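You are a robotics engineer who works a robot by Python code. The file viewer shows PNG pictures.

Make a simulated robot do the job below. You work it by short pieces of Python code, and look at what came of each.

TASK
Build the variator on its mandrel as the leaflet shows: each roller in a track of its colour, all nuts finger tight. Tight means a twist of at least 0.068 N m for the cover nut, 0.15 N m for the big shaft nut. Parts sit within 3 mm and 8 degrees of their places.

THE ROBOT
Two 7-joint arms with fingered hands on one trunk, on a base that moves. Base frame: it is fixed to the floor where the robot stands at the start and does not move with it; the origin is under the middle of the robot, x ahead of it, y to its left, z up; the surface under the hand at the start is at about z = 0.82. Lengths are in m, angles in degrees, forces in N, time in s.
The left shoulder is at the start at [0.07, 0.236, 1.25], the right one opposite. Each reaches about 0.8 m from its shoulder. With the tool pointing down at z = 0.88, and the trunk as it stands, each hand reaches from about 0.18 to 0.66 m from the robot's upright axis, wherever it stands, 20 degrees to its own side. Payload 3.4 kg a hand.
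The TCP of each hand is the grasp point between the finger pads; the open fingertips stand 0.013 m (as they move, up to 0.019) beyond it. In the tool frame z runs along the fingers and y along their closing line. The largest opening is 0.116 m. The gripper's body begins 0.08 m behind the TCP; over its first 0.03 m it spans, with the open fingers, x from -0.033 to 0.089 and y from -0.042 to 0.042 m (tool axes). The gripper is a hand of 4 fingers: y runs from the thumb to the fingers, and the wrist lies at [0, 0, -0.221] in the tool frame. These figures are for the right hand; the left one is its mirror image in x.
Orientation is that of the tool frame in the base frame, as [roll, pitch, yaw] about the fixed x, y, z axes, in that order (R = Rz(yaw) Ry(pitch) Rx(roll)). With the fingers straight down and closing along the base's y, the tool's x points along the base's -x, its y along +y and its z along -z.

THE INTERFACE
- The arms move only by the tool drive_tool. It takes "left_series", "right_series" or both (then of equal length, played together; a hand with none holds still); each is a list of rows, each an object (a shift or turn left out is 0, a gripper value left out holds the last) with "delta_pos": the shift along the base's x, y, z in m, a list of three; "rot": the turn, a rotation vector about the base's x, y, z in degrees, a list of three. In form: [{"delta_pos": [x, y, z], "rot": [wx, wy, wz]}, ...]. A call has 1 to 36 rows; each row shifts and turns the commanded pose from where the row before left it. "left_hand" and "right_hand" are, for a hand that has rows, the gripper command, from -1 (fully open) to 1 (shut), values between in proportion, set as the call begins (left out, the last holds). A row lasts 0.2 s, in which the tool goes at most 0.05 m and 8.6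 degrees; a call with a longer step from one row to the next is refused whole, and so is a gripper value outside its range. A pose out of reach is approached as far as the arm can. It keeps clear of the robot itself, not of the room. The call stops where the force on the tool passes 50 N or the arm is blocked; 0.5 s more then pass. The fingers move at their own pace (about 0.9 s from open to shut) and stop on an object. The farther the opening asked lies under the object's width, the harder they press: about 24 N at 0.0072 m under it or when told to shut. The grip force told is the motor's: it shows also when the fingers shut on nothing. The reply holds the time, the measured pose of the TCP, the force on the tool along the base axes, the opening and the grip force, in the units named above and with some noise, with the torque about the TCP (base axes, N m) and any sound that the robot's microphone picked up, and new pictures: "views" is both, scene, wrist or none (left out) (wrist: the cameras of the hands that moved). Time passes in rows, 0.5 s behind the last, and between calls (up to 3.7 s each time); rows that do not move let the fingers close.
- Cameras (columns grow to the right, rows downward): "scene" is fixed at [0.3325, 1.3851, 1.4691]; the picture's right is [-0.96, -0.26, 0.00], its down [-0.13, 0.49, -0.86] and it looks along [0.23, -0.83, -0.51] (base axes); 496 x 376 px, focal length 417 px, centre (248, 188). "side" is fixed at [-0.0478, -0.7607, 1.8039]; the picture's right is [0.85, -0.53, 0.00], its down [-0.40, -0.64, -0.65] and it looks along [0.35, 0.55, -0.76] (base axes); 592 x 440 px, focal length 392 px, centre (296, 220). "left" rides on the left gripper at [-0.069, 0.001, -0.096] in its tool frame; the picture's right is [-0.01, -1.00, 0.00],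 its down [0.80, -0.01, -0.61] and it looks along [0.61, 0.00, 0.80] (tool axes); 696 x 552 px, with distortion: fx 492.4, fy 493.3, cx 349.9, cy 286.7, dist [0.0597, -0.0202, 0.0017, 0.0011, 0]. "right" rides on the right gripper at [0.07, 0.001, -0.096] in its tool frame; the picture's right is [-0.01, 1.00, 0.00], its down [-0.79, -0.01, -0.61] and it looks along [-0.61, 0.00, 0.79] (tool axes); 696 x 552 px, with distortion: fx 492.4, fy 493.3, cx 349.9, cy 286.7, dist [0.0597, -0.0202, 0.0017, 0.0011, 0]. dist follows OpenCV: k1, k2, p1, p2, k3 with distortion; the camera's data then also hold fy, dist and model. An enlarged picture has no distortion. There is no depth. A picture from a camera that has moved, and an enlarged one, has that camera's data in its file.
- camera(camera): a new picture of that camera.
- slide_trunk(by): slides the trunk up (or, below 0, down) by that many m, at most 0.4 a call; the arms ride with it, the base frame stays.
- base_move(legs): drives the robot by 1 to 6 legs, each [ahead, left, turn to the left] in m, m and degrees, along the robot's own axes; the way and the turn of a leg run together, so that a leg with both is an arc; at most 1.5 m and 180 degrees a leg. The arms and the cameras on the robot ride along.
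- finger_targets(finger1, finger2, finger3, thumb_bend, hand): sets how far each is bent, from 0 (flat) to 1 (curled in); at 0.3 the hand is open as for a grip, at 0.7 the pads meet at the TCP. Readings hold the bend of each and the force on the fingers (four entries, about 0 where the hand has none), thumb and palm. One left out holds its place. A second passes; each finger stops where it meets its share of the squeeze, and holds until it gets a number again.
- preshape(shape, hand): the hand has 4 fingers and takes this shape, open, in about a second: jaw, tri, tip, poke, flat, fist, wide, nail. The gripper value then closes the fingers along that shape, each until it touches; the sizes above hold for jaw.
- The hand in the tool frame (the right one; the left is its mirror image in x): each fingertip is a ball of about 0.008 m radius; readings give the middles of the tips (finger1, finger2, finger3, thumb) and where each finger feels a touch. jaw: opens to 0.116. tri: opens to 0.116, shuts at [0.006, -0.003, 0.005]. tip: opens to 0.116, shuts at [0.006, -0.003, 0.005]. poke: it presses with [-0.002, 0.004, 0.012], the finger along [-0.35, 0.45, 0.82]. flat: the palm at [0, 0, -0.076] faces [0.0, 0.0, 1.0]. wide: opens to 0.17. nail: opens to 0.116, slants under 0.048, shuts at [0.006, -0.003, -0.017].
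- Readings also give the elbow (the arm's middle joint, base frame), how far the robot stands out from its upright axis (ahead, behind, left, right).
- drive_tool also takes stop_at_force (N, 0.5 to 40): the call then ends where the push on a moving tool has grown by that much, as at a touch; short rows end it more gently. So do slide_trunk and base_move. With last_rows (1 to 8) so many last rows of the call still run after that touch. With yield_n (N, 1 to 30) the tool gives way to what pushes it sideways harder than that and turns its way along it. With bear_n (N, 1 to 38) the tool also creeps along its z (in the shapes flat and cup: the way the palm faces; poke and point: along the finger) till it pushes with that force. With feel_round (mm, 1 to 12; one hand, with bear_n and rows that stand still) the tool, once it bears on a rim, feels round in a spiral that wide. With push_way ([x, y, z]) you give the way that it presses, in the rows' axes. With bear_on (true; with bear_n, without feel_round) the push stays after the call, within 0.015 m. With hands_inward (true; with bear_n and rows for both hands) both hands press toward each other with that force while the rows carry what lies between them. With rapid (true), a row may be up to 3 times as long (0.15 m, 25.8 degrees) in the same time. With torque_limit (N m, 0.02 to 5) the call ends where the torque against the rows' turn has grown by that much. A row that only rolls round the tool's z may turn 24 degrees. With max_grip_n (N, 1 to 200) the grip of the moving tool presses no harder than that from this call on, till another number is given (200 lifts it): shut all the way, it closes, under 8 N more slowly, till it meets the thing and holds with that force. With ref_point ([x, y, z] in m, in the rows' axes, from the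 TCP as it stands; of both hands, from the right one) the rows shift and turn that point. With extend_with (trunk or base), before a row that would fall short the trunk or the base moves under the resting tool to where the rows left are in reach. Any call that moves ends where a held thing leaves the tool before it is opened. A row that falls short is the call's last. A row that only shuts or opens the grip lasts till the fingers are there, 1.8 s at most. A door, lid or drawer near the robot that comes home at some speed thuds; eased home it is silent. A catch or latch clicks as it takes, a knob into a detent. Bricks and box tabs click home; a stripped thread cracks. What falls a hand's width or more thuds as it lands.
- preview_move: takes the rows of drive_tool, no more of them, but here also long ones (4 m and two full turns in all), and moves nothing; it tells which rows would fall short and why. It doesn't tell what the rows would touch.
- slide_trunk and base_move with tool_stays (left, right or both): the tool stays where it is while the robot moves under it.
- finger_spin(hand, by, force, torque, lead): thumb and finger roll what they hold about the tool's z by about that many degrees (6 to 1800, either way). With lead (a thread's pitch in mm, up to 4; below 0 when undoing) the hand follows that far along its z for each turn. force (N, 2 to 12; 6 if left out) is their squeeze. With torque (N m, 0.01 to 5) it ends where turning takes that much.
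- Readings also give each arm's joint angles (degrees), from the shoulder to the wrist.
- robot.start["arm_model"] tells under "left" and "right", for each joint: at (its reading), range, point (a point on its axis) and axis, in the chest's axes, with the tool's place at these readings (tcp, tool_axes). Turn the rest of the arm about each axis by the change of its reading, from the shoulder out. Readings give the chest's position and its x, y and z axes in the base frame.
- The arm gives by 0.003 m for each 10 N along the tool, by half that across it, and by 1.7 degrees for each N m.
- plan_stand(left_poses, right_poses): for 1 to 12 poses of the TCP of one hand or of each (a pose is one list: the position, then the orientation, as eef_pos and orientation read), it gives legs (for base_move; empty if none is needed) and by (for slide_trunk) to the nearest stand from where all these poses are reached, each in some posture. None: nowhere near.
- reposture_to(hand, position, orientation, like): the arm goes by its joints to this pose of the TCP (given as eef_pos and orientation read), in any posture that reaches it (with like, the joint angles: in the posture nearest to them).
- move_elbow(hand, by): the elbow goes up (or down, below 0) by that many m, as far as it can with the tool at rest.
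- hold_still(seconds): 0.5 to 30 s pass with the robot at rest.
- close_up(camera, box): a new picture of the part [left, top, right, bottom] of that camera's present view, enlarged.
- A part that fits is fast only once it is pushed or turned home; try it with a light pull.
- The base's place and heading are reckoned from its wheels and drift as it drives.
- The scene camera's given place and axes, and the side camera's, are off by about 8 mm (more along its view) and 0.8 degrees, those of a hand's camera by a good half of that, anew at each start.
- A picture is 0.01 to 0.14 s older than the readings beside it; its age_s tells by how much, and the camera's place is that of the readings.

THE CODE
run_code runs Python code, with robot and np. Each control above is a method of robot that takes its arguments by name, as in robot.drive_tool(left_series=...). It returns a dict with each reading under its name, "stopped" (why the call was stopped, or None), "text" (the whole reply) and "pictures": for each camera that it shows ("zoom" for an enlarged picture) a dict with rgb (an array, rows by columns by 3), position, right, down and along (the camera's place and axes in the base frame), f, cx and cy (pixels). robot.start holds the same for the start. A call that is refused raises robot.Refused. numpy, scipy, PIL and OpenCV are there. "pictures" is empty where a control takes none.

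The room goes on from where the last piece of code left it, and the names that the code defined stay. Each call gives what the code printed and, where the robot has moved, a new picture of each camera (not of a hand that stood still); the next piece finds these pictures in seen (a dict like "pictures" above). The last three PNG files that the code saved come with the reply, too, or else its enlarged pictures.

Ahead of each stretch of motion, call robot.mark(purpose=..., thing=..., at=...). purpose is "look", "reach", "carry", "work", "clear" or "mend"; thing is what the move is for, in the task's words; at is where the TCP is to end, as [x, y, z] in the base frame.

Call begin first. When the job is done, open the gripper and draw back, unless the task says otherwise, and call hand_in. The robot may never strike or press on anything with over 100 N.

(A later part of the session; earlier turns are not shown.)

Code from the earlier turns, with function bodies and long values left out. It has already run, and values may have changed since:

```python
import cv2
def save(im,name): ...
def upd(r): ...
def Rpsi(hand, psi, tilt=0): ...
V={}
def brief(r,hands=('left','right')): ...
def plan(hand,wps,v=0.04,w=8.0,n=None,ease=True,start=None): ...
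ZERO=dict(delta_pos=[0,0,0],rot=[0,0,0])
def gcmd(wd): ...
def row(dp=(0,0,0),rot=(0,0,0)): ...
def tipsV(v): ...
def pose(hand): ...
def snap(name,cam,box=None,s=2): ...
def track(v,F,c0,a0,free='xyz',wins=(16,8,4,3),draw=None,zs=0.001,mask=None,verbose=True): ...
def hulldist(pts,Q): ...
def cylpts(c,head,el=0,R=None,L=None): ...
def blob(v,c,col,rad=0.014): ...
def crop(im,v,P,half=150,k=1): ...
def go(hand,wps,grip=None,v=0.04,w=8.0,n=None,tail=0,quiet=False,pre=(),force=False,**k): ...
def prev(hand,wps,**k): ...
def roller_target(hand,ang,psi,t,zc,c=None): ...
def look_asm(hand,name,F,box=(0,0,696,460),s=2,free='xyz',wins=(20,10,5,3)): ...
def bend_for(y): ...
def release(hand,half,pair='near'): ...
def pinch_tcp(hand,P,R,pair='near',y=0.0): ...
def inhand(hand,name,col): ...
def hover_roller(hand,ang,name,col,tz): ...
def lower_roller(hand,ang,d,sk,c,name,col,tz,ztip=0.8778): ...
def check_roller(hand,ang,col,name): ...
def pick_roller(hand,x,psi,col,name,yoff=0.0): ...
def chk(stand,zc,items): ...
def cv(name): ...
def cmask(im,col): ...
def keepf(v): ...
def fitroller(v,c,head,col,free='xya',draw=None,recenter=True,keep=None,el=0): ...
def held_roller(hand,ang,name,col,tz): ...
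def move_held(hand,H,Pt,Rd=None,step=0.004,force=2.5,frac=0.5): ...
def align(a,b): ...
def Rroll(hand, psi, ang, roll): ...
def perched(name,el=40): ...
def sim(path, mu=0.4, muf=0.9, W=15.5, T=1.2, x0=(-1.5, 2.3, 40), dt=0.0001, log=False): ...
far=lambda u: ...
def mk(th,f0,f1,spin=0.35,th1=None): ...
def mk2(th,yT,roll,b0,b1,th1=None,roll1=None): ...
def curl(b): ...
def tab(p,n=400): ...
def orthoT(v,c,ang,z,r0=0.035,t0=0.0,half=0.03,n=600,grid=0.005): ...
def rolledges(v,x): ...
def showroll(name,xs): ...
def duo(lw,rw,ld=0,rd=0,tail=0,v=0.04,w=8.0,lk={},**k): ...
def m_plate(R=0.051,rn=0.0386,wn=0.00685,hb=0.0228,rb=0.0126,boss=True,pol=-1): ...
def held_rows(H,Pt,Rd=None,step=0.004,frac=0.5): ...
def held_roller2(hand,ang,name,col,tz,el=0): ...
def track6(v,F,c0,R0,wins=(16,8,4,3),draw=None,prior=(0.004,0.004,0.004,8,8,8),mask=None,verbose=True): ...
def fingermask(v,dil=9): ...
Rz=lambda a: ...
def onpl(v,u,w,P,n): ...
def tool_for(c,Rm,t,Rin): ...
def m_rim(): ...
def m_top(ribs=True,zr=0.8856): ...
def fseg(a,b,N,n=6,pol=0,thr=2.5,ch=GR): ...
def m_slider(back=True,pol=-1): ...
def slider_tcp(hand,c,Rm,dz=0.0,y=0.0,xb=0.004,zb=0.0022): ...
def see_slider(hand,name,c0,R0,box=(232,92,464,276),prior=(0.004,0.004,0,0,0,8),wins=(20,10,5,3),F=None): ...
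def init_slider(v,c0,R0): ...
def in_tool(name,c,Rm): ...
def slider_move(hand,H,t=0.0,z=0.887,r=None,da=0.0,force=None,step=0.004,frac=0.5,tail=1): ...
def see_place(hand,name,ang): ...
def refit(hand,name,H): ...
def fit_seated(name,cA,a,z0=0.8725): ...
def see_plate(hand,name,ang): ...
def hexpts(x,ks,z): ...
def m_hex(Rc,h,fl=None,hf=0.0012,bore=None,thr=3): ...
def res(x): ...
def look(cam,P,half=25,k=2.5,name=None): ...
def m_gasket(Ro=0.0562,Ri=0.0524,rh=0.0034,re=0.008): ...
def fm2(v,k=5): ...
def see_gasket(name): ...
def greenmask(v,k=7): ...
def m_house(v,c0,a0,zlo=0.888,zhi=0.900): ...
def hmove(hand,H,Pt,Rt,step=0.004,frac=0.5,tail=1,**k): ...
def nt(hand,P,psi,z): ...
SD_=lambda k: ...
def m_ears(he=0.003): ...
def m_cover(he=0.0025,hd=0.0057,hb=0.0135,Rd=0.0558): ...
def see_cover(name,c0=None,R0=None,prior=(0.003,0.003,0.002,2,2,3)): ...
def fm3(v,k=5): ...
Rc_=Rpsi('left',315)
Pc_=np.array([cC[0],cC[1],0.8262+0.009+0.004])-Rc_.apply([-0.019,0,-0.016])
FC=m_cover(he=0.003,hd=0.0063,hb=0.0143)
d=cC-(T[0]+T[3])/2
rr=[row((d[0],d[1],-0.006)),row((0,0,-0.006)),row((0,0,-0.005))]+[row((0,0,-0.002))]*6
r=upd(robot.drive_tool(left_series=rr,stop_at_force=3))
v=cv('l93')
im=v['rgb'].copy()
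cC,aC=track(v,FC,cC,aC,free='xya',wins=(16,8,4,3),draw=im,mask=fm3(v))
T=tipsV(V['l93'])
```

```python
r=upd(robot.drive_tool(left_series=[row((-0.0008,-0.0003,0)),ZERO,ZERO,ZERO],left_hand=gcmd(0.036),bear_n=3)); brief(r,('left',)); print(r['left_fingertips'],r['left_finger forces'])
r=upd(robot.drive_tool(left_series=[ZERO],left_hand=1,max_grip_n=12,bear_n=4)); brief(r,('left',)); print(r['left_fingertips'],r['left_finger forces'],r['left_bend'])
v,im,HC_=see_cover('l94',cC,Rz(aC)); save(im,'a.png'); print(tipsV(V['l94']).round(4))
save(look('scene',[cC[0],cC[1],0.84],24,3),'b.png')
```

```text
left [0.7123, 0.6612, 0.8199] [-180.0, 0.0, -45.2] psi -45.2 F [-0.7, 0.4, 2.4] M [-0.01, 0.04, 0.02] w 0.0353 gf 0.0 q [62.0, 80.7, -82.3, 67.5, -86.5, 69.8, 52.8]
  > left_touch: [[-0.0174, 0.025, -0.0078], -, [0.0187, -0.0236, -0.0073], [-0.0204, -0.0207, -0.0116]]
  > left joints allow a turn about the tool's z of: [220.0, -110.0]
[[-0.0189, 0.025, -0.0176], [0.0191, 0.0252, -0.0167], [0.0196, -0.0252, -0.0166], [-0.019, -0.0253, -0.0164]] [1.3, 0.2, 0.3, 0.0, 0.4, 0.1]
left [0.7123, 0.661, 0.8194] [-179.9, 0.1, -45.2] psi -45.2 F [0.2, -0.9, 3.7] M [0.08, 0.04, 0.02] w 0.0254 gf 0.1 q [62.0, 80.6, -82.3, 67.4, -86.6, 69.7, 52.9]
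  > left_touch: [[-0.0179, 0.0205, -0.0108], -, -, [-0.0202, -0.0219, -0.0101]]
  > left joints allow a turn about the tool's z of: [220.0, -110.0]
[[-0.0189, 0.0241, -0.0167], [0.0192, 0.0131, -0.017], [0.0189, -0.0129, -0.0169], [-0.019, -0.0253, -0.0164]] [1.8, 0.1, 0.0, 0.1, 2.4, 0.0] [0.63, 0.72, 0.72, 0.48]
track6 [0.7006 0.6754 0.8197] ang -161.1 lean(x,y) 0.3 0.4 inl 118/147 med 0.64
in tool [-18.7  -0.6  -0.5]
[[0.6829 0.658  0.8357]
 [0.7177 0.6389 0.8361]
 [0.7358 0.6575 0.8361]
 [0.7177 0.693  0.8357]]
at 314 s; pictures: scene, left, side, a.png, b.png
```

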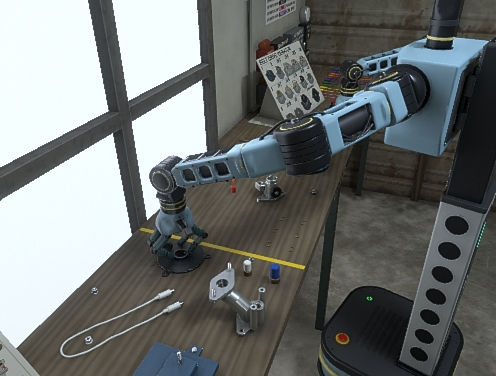

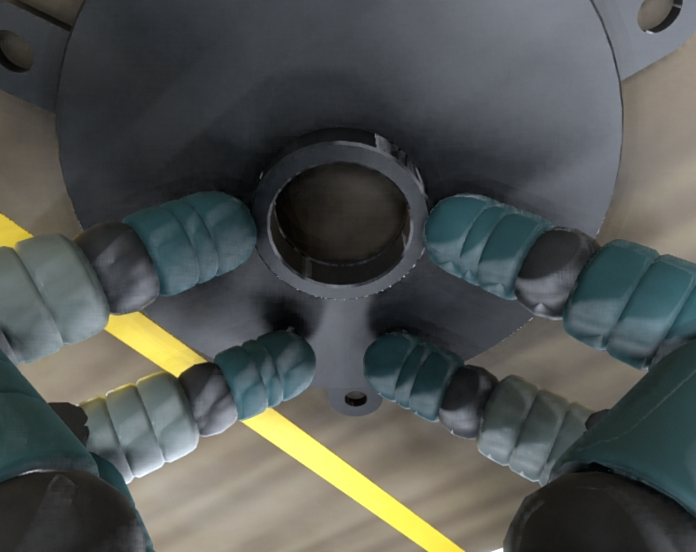

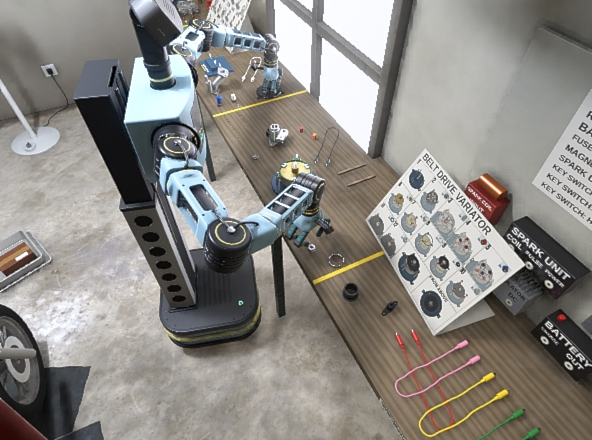

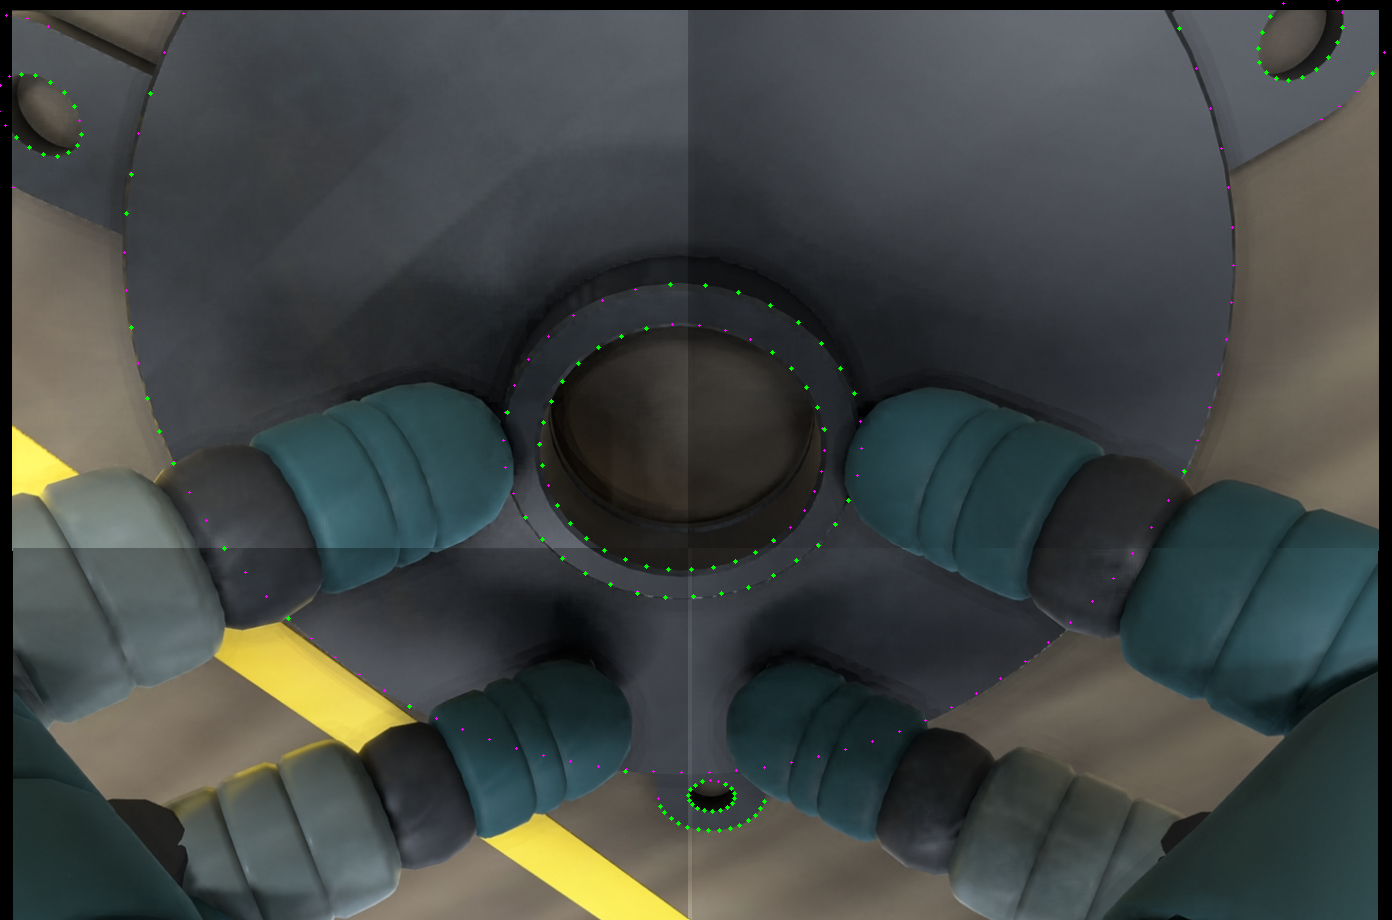

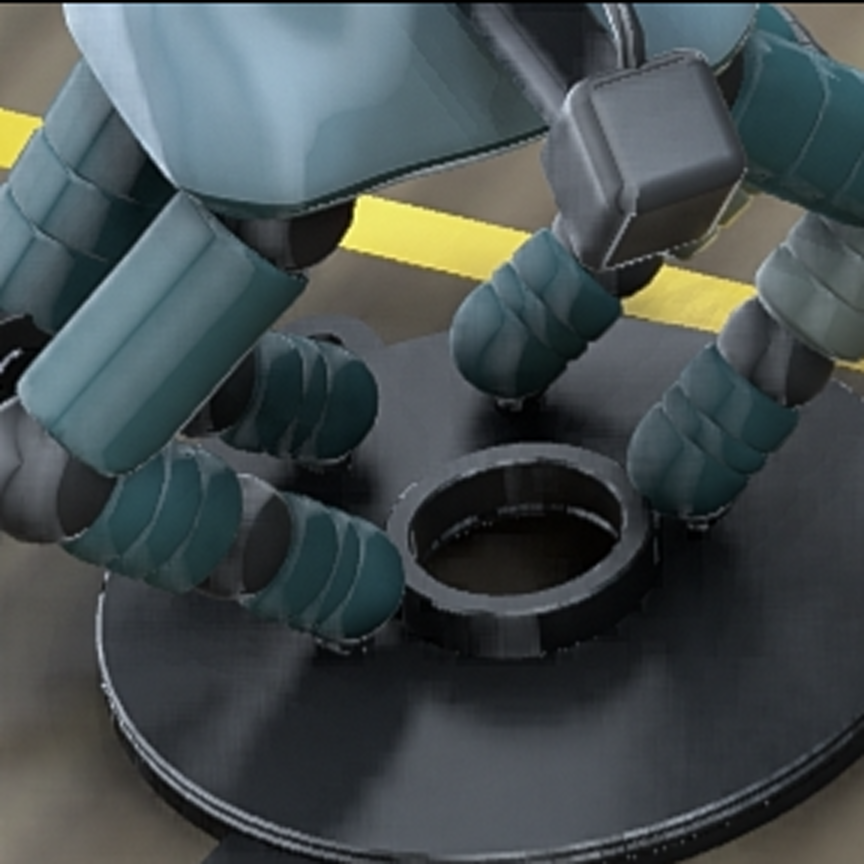

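```python
r=upd(robot.drive_tool(left_series=[ZERO]*4,left_hand=1,max_grip_n=12,bear_n=3)); brief(r,('left',)); print(r['left_fingertips'],r['left_finger forces'],r['left_bend'])
v,im,HC_=see_cover('l95',cC,Rz(aC)); save(im,'a.png'); print(tipsV(V['l95']).round(4))
save(look('scene',[cC[0],cC[1],0.84],24,3),'b.png')
```

```text
left [0.713, 0.6598, 0.8193] [-180.0, 0.1, -45.1] psi -45.1 F [0.1, -0.2, 1.2] M [0.06, 0.03, 0.03] w 0.02 gf 11.6 q [61.9, 80.5, -82.3, 67.4, -86.5, 69.6, 52.9]
  > left_touch: [[-0.0199, 0.0167, -0.0166], -, -, [-0.0186, -0.0187, -0.0167]]
  > left joints allow a turn about the tool's z of: [220.0, -110.0]
[[-0.0192, 0.0225, -0.0182], [0.0189, 0.0056, -0.0197], [0.0194, -0.0062, -0.0191], [-0.019, -0.0233, -0.0183]] [9.6, 0.0, 0.0, 0.0, 9.6, 0.0] [0.65, 0.77, 0.77, 0.48]
track6 [0.7008 0.6745 0.821 ] ang -162.0 lean(x,y) 0.3 0.4 inl 108/138 med 0.74
in tool [-18.6  -0.6  -1.4]
[[0.684  0.6586 0.8377]
 [0.7229 0.6436 0.8392]
 [0.7316 0.6516 0.8387]
 [0.7166 0.6908 0.8379]]
at 315 s; pictures: scene, left, side, a.png, b.png
```

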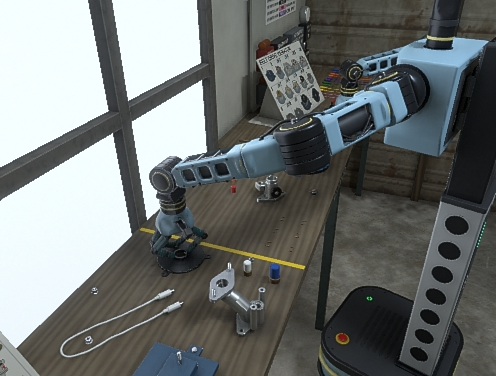

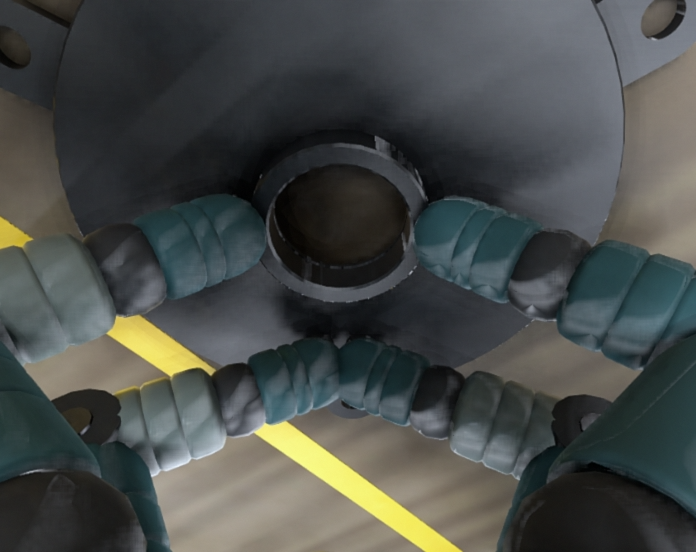

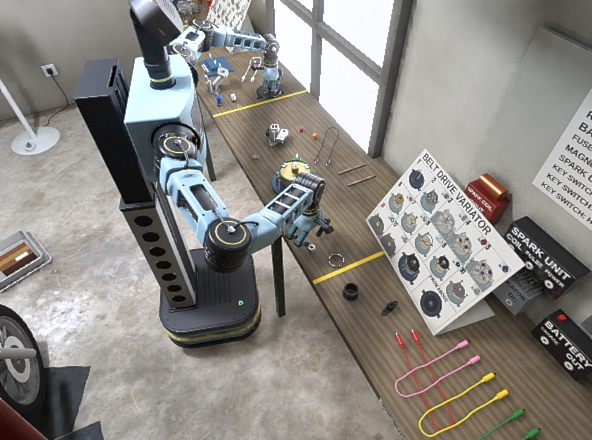

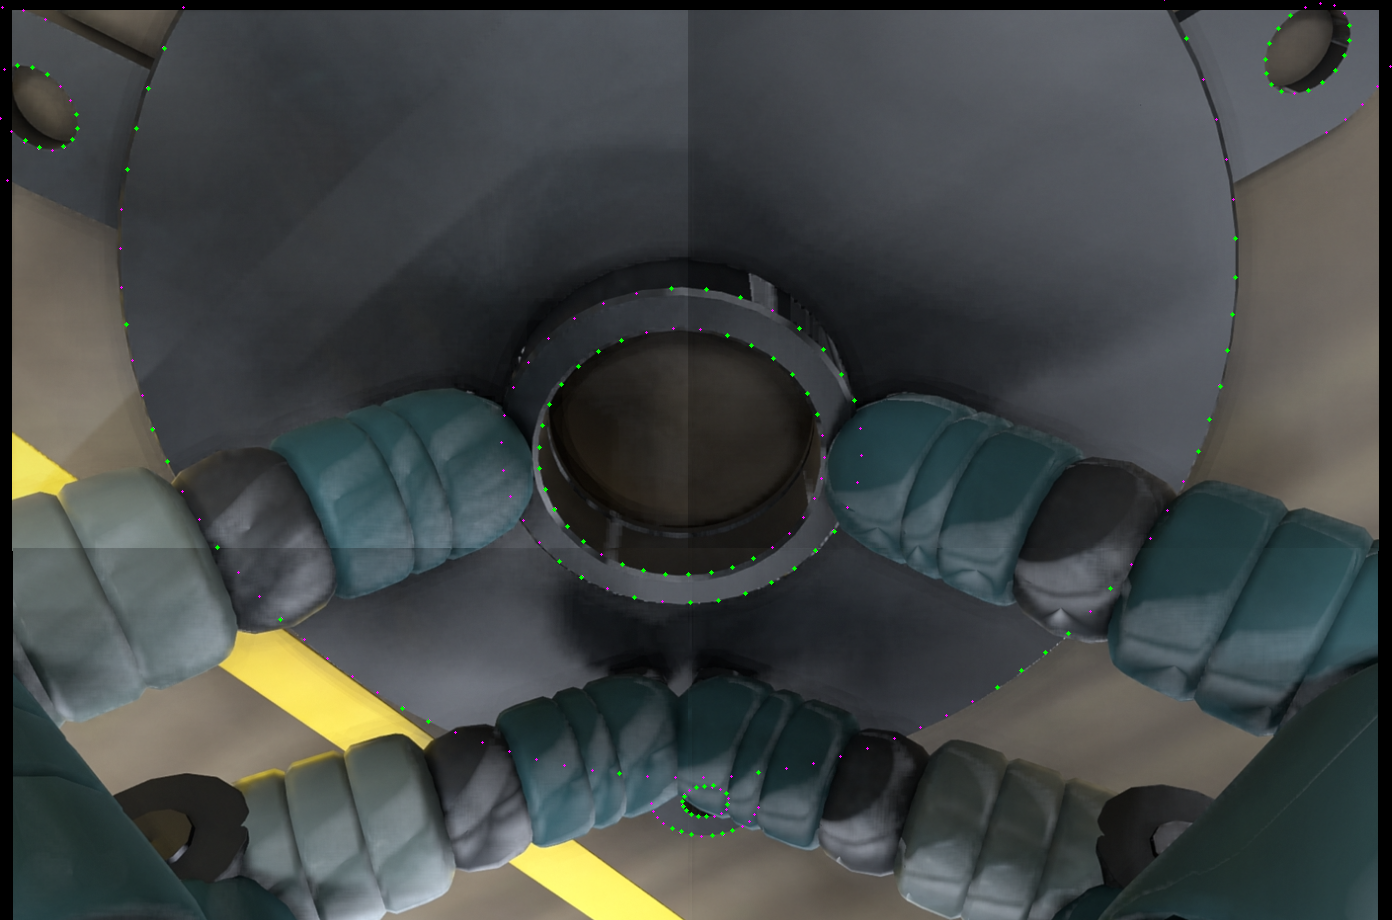

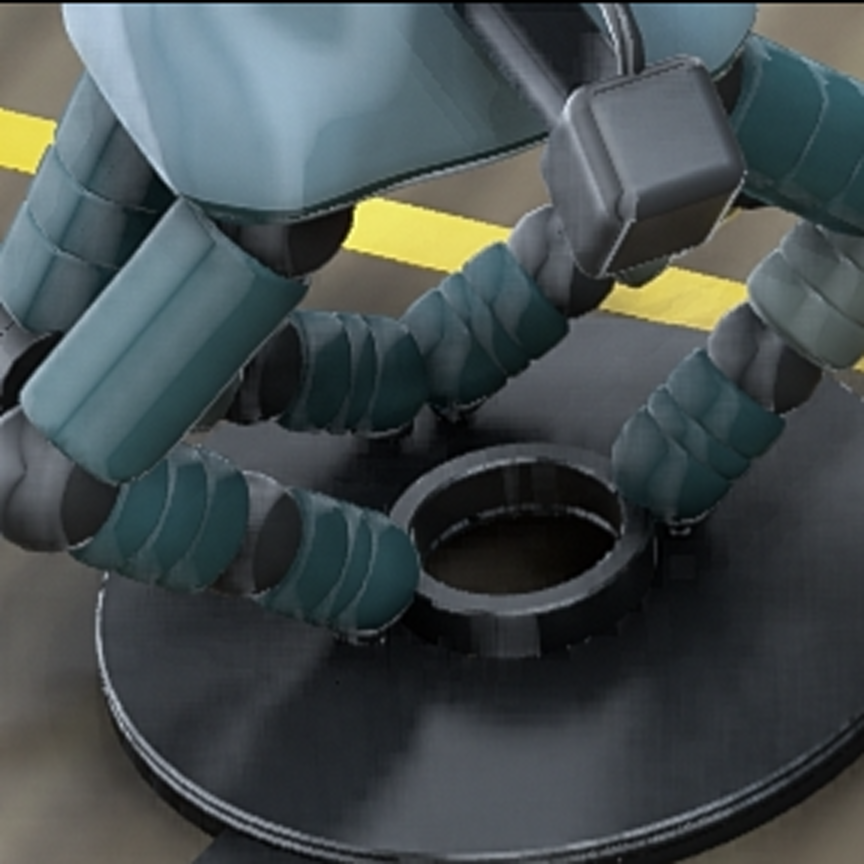

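```python
r=upd(robot.drive_tool(left_series=[ZERO]*5,bear_n=9)); brief(r,('left',)); print(r['left_fingertips'],r['left_finger forces'])
robot.mark(purpose='carry',thing='black cover',at=[0.49,0.08,0.92])
r=upd(robot.drive_tool(left_series=[row((0,0,0.006)),row((0,0,0.008))])); brief(r,('left',)); print(r['left_fingertips'],r['left_finger forces'])
v,im,HC_=see_cover('l96'); save(im,'a.png')
save(look('scene',[cC[0],cC[1],0.85],30,2.5),'b.png')
```

```text
left [0.7128, 0.6618, 0.817] [-179.9, 0.2, -45.1] psi -45.1 F [0.3, 0.8, 8.2] M [0.1, 0.11, 0.02] w 0.0203 gf 12.2 q [61.8, 80.2, -82.3, 67.0, -86.6, 69.6, 52.9]
  > left_touch: [[-0.019, 0.0174, -0.0166], -, -, [-0.018, -0.0177, -0.0161]]
  > left joints allow a turn about the tool's z of: [220.0, -120.0]
[[-0.0189, 0.0212, -0.0187], [0.0189, 0.0056, -0.0197], [0.0194, -0.0062, -0.0191], [-0.0189, -0.023, -0.019]] [13.3, 0.0, 0.1, 0.0, 14.7, 0.1]
STOPPED: stopped in row 2 (left hand): the held thing left the tool; the commanded pose is now the measured one
left [0.7131, 0.6617, 0.8271] [-180.0, 0.0, -45.2] psi -45.2 F [0.4, -0.3, 0.9] M [-0.03, 0.0, 0.0] w 0.0044 gf 0.1 q [62.5, 81.4, -81.6, 68.4, -86.8, 70.9, 53.1]
  > left joints allow a turn about the tool's z of: [220.0, -110.0]
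  > stopped in row 2 (left hand): the held thing left the tool; the commanded pose is now the measured one
[[-0.0183, 0.0113, -0.0183], [0.0182, 0.0053, -0.0159], [0.019, -0.0063, -0.0164], [-0.0196, -0.0132, -0.0181]] [0.0, 0.1, 0.0, 0.1, 0.0, 0.0]
track6 [0.7012 0.6758 0.8296] ang -162.1 lean(x,y) -1.1 1.1 inl 18/32 med 1.09
in tool [-18.9  -0.8  -1.9]
at 317 s; pictures: scene, left, side, a.png, b.png
```

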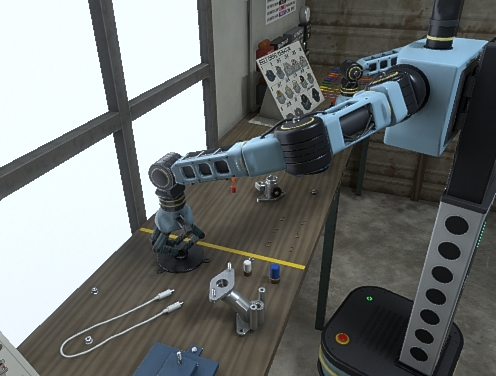

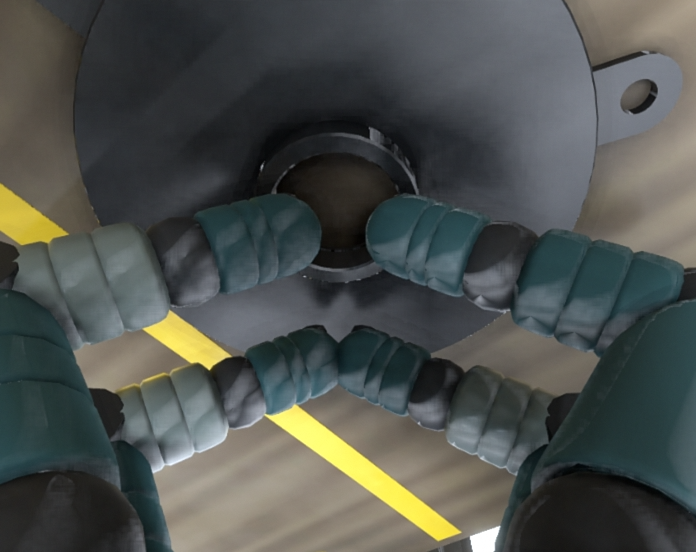

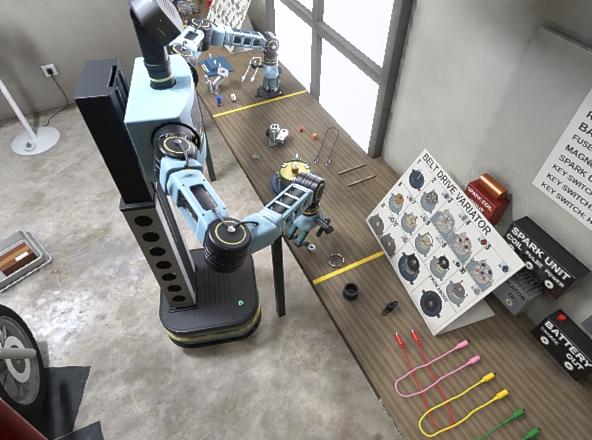

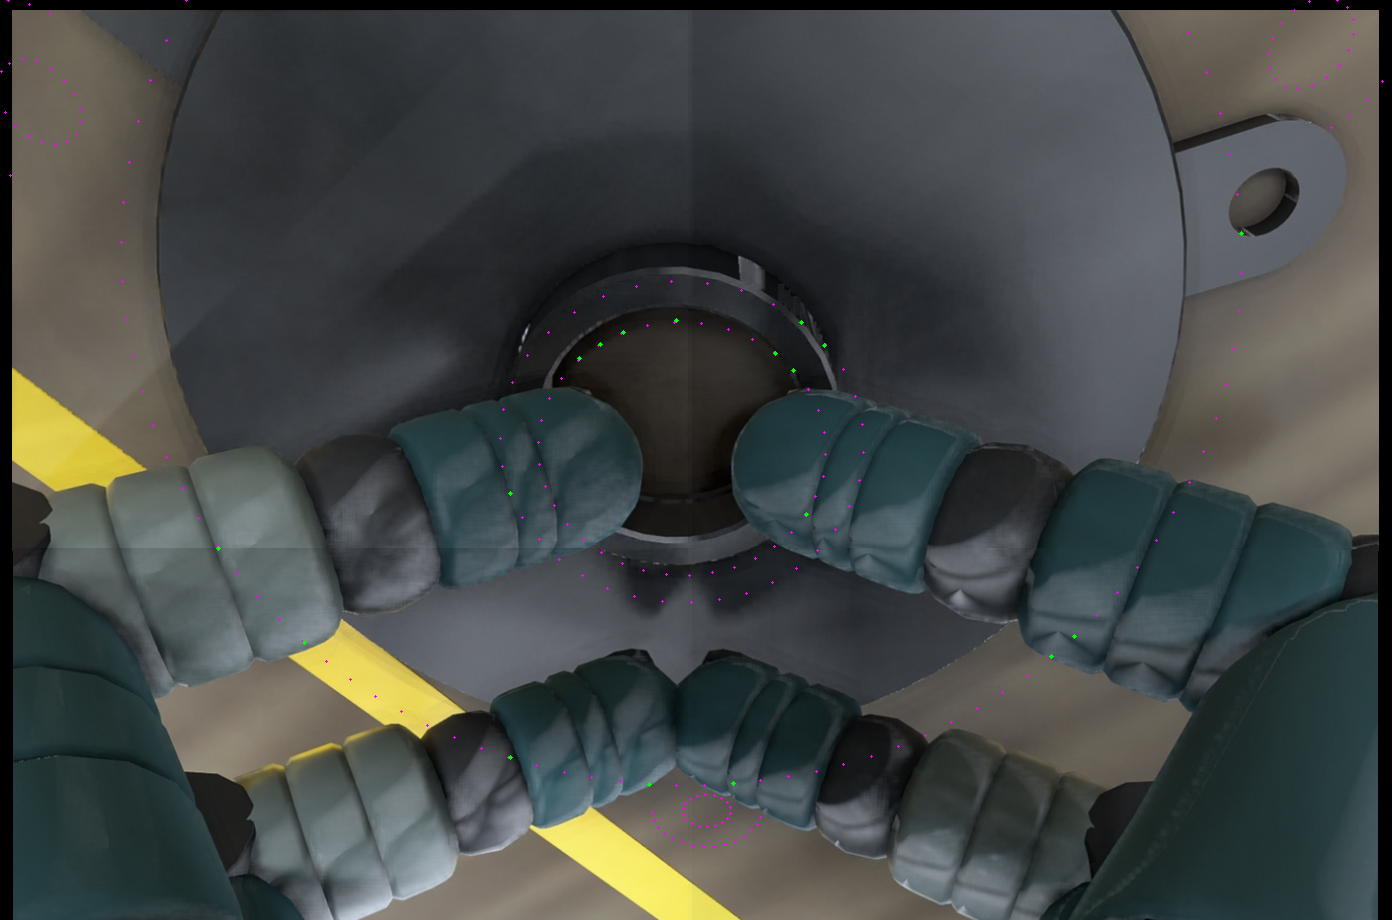

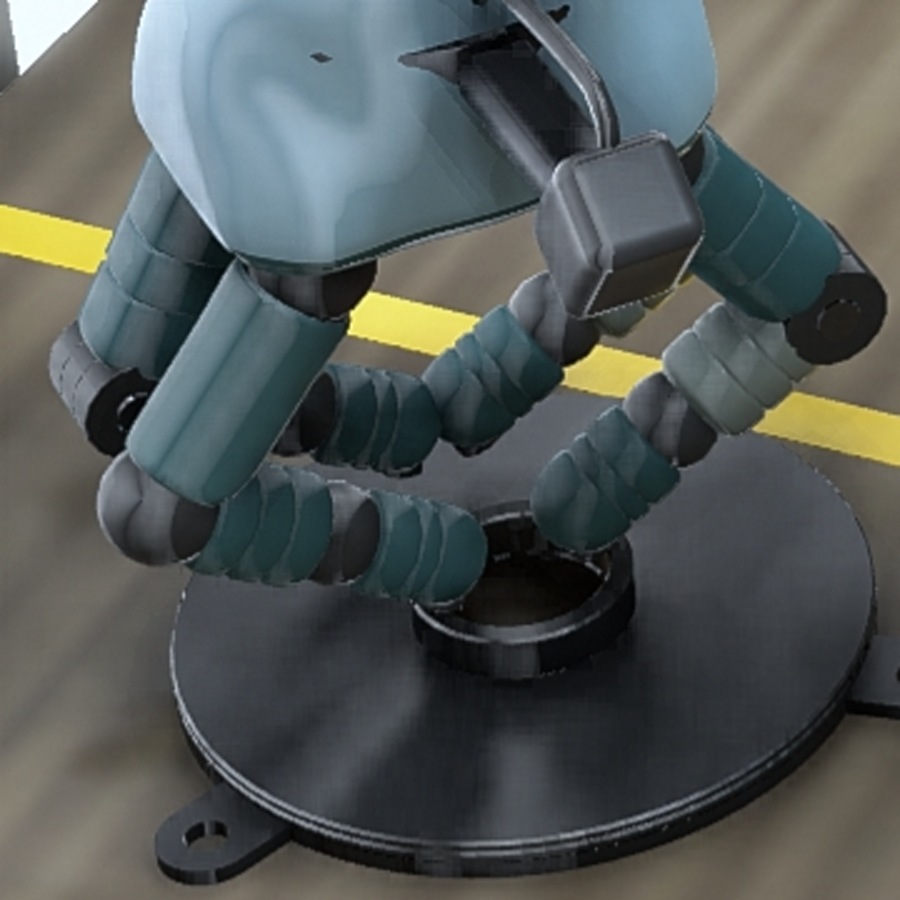

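```python
for k,x in V.items():
    if x['cam'] in ('left','right') and not k.endswith('z'):
        s=x['st']; h=x['cam']; ff=s.get(h+'_finger forces')
        if ff and sum(ff)>3 and (sum(ff)>13 or abs(s[h+'_contact_force'][2])>1.0):
            print(k,'t%.0f'%s['t'],s[h+'_shape'],'z',s[h+'_eef_pos'][2],'F',s[h+'_contact_force'],'ff',ff,'w',s[h+'_width'])
print(robot.start.keys())
```

```text
r4 t15 wide z 0.8498 F [0.7, 1.1, 1.9] ff [28.3, 20.2, 21.7, 0.0, 24.4, 0.1] w 0.0993
r5 t18 wide z 0.891 F [-0.1, 0.6, -5.3] ff [27.6, 21.1, 23.8, 0.0, 24.1, 0.0] w 0.0993
r6 t20 wide z 0.8775 F [-1.6, -0.9, -3.7] ff [27.8, 21.0, 23.2, 0.1, 23.5, 0.0] w 0.0993
r7 t22 wide z 0.8773 F [-0.8, 0.0, -3.6] ff [26.5, 20.9, 24.9, 0.0, 23.2, 0.0] w 0.0994
r8 t23 wide z 0.877 F [1.8, 1.3, 6.2] ff [27.5, 21.7, 25.2, 0.0, 23.3, 0.1] w 0.0994
l4 t32 fingers z 0.8492 F [-0.1, 0.1, 1.3] ff [0.0, 6.7, 6.8, 0.0, 0.0, 0.0] w 0.0159
l5 t38 fingers z 0.962 F [-0.3, 0.3, -1.3] ff [0.0, 6.5, 6.5, 0.1, 0.0, 0.0] w 0.016
l6 t42 fingers z 0.8895 F [-2.0, -0.6, -0.4] ff [0.0, 6.9, 6.8, 0.0, 0.0, 0.0] w 0.016
l10 t54 fingers z 0.8392 F [-0.2, -0.2, 0.6] ff [11.7, 0.0, 0.0, 0.1, 11.8, 0.1] w 0.0095
l11 t59 fingers z 0.905 F [-0.5, 0.9, 0.1] ff [11.2, 0.0, 0.0, 0.0, 11.1, 0.0] w 0.0092
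l12 t60 fingers z 0.8859 F [-0.1, -0.3, -0.2] ff [11.3, 0.0, 0.1, 0.0, 11.2, 0.0] w 0.0092
l15 t69 fingers z 0.8375 F [0.2, -0.9, 0.0] ff [12.6, 0.0, 0.1, 0.1, 12.6, 0.0] w 0.0095
l18 t77 fingers z 0.9054 F [0.3, 0.5, -0.8] ff [7.6, 0.0, 0.0, 0.0, 7.6, 0.1] w 0.0096
l19 t80 fingers z 0.8847 F [-0.2, -0.6, 0.0] ff [8.1, 0.0, 0.1, 0.0, 7.8, 0.1] w 0.0096
l23 t89 fingers z 0.8403 F [0.0, 0.3, 0.7] ff [7.8, 0.1, 0.0, 0.0, 7.8, 0.1] w 0.01
l24 t92 fingers z 0.9739 F [0.3, -0.1, -0.8] ff [8.1, 0.1, 0.0, 0.0, 8.1, 0.1] w 0.0099
r15 t108 fingers z 0.886 F [0.3, -0.2, 1.6] ff [5.3, 0.0, 0.1, 0.1, 5.4, 0.0] w 0.0102
r19 t115 fingers z 0.886 F [-1.0, 0.4, 2.2] ff [4.3, 0.0, 0.0, 0.0, 3.1, 0.0] w 0.0084
r25 t124 fingers z 0.8846 F [-3.6, 0.1, 4.1] ff [12.9, 0.0, 0.1, 0.0, 6.1, 0.1] w 0.0084
r26 t125 fingers z 0.8904 F [0.7, -0.2, 0.0] ff [12.1, 0.0, 0.0, 0.0, 8.0, 0.1] w 0.0079
r3rel t127 fingers z 0.8926 F [-0.2, 0.3, 7.1] ff [0.0, 0.1, 0.0, 0.0, 7.4, 0.0] w 0.0228
r30 t133 fingers z 0.887 F [-3.4, 0.5, 5.4] ff [8.8, 0.0, 0.0, 0.0, 4.2, 0.0] w 0.0002
r33 t138 fingers z 0.8847 F [-4.6, 0.3, 4.8] ff [12.4, 0.0, 0.0, 0.0, 5.3, 0.1] w 0.0087
r34 t139 fingers z 0.8875 F [1.4, -1.0, 3.1] ff [12.4, 0.0, 0.0, 0.0, 9.9, 0.1] w 0.0088
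r35 t140 fingers z 0.8889 F [0.2, 0.0, -1.1] ff [11.5, 0.1, 0.1, 0.1, 8.7, 0.1] w 0.0079
r36 t141 fingers z 0.89 F [-0.1, -0.5, 0.2] ff [12.1, 0.0, 0.1, 0.1, 8.0, 0.0] w 0.0078
r37 t142 fingers z 0.8908 F [0.4, -0.6, 6.4] ff [0.0, 0.1, 0.0, 0.0, 5.9, 0.0] w 0.0215
l25 t146 fingers z 0.9041 F [-0.1, 0.7, -0.5] ff [7.9, 0.0, 0.0, 0.0, 7.8, 0.0] w 0.0101
l26 t147 fingers z 0.8845 F [1.7, 0.5, 0.3] ff [7.4, 0.1, 0.0, 0.1, 8.4, 0.0] w 0.01
r40 t155 fingers z 0.8397 F [0.1, 0.4, 1.1] ff [7.7, 0.0, 0.0, 0.0, 7.6, 0.1] w 0.01
r41 t159 fingers z 0.9051 F [-0.7, -1.1, 0.0] ff [8.2, 0.0, 0.0, 0.1, 8.1, 0.0] w 0.0101
r44 t163 fingers z 0.887 F [0.3, -0.9, -0.4] ff [6.6, 0.1, 0.0, 0.1, 7.1, 0.0] w 0.0104
r45 t164 fingers z 0.8864 F [0.2, -1.0, 0.4] ff [6.6, 0.1, 0.0, 0.0, 7.5, 0.1] w 0.0104
r49 t175 fingers z 0.8384 F [0.0, 0.1, 1.9] ff [6.3, 0.0, 0.1, 0.0, 6.6, 0.1] w 0.0102
l30 t177 fingers z 0.8434 F [-0.9, -1.8, 0.5] ff [7.1, 0.1, 0.1, 0.0, 6.8, 0.0] w 0.0204
l31 t188 fingers z 0.9741 F [-0.6, -0.1, -2.6] ff [6.9, 0.0, 0.1, 0.0, 7.0, 0.0] w 0.0203
l32 t194 fingers z 0.9512 F [0.4, -0.3, -2.5] ff [6.8, 0.0, 0.1, 0.0, 6.8, 0.0] w 0.0203
l33 t197 fingers z 0.9005 F [-0.9, 1.2, 0.2] ff [7.8, 0.0, 0.1, 0.0, 7.2, 0.1] w 0.0201
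l43 t219 fingers z 0.8952 F [1.1, 1.1, 2.4] ff [4.4, 0.0, 0.0, 0.0, 8.4, 0.0] w 0.0165
r62 t238 fingers z 0.8959 F [3.0, -0.1, 2.2] ff [4.4, 0.0, 0.0, 0.0, 7.0, 0.0] w 0.0171
r63 t239 fingers z 0.8979 F [2.6, -0.4, 3.3] ff [1.7, 0.1, 0.0, 0.0, 2.6, 0.1] w 0.0311
l68 t250 tip z 0.9005 F [-0.4, 0.8, 3.1] ff [4.8, 0.1, 0.0, 0.0, 5.4, 0.0] w 0.0155
l69 t251 tip z 0.9007 F [-0.3, -0.1, 2.1] ff [5.3, 0.0, 0.0, 0.0, 4.7, 0.0] w 0.0155
l69r t251 tip z 0.9007 F [-0.3, -0.1, 2.1] ff [5.3, 0.0, 0.0, 0.0, 4.7, 0.0] w 0.0155
r74 t267 nail z 0.8113 F [-0.1, 1.8, 1.7] ff [5.9, 0.1, 0.1, 0.0, 5.5, 0.0] w 0.0103
l78 t274 tip z 0.8337 F [-1.0, 0.3, 0.2] ff [5.7, 5.4, 5.3, 0.0, 5.6, 0.0] w 0.1018
l79 t278 tip z 0.9194 F [-0.8, -0.7, -0.1] ff [5.5, 5.2, 5.3, 0.2, 5.5, 0.0] w 0.1013
l80 t280 tip z 0.9124 F [0.4, 0.4, -0.2] ff [5.5, 5.3, 5.2, 0.0, 5.5, 0.0] w 0.1019
l81 t281 tip z 0.9033 F [-0.1, 0.3, -0.1] ff [5.2, 5.5, 4.8, 0.0, 5.9, 0.0] w 0.1029
l87 t299 tip z 0.8326 F [-0.8, -0.3, 3.4] ff [3.7, 3.4, 3.7, 0.0, 2.5, 0.0] w 0.1047
l90 t304 tip z 0.8407 F [0.8, 0.7, 4.0] ff [8.2, 0.0, 0.0, 0.0, 8.9, 0.0] w 0.0287
l94 t314 nail z 0.8194 F [0.2, -0.9, 3.7] ff [1.8, 0.1, 0.0, 0.1, 2.4, 0.0] w 0.0254
l95 t315 nail z 0.8193 F [0.1, -0.2, 1.2] ff [9.6, 0.0, 0.0, 0.0, 9.6, 0.0] w 0.02
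dict_keys(['stopped', 'text', 't', 'left_eef_pos', 'left_orientation', 'left_contact_force', 'left_moment', 'left_width', 'left_gripper_force', 'left_shape', 'left_bend', 'left_finger forces', 'left_fingertips', 'left_joint angles', 'left_elbow', 'right_eef_pos', 'right_orientation', 'right_contact_force', 'right_moment', 'right_width', 'right_gripper_force', 'right_shape', 'right_bend', 'right_finger forces', 'right_fingertips', 'right_joint angles', 'right_elbow', 'trunk travel left (down, up)', 'robot x, y, heading', 'stands out', 'chest position', 'chest axes', 'pictures', 'arm_model'])
at 317 s; pictures: none, as the robot has not moved
```

```python
ims=[V[k]['rgb'][100:700,400:1000] for k in ('l30','l31','l32')]; save(np.hstack(ims),'a.png')
for k in ('l30','l31','l32','l33'): print(k,V[k]['st']['left_fingertips'],V[k]['st']['left_touch'])
v=cv('l96'); im=v['rgb'].copy(); cC,aC=track(v,FC,np.array([0.7008,0.6748,0.8205]),181.5,free='xya',wins=(30,16,8,4,3),draw=im,mask=fm3(v)); save(im,'b.png')
snap('scC2','scene',[150,232,216,282],s=6); w=V['scC2']['rgb']; save(cv2.resize(w,None,fx=3.5,fy=3.5,interpolation=cv2.INTER_CUBIC),'c.png')
```

```text
l30 [[-0.0192, 0.0184, 0.0047], [0.0194, 0.0923, -0.0104], [0.0194, -0.0919, -0.0116], [-0.0188, -0.0182, 0.0046]] [[-0.0189, 0.0122, 0.0058], None, None, [-0.0189, -0.0109, 0.004]]
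l31 [[-0.0192, 0.0184, 0.0047], [0.0194, 0.0923, -0.0104], [0.0194, -0.0919, -0.0116], [-0.0188, -0.0173, 0.0047]] [[-0.0186, 0.0118, 0.0052], None, None, [-0.0181, -0.0119, 0.0038]]
l32 [[-0.0192, 0.0184, 0.0047], [0.0194, 0.0923, -0.0104], [0.0194, -0.0919, -0.0116], [-0.0188, -0.0173, 0.0047]] [[-0.0185, 0.0122, 0.0045], None, None, [-0.018, -0.0114, 0.0041]]
l33 [[-0.0192, 0.0184, 0.0047], [0.0194, 0.0923, -0.0104], [0.0194, -0.0919, -0.0116], [-0.0188, -0.0173, 0.0047]] [[-0.0198, 0.0122, 0.0048], None, None, [-0.0178, -0.0125, 0.0044]]
track [  0.7013   0.6735   0.8205 184.0131] inl 63/82 med 0.70
at 317 s; pictures: a.png, b.png, c.png
```

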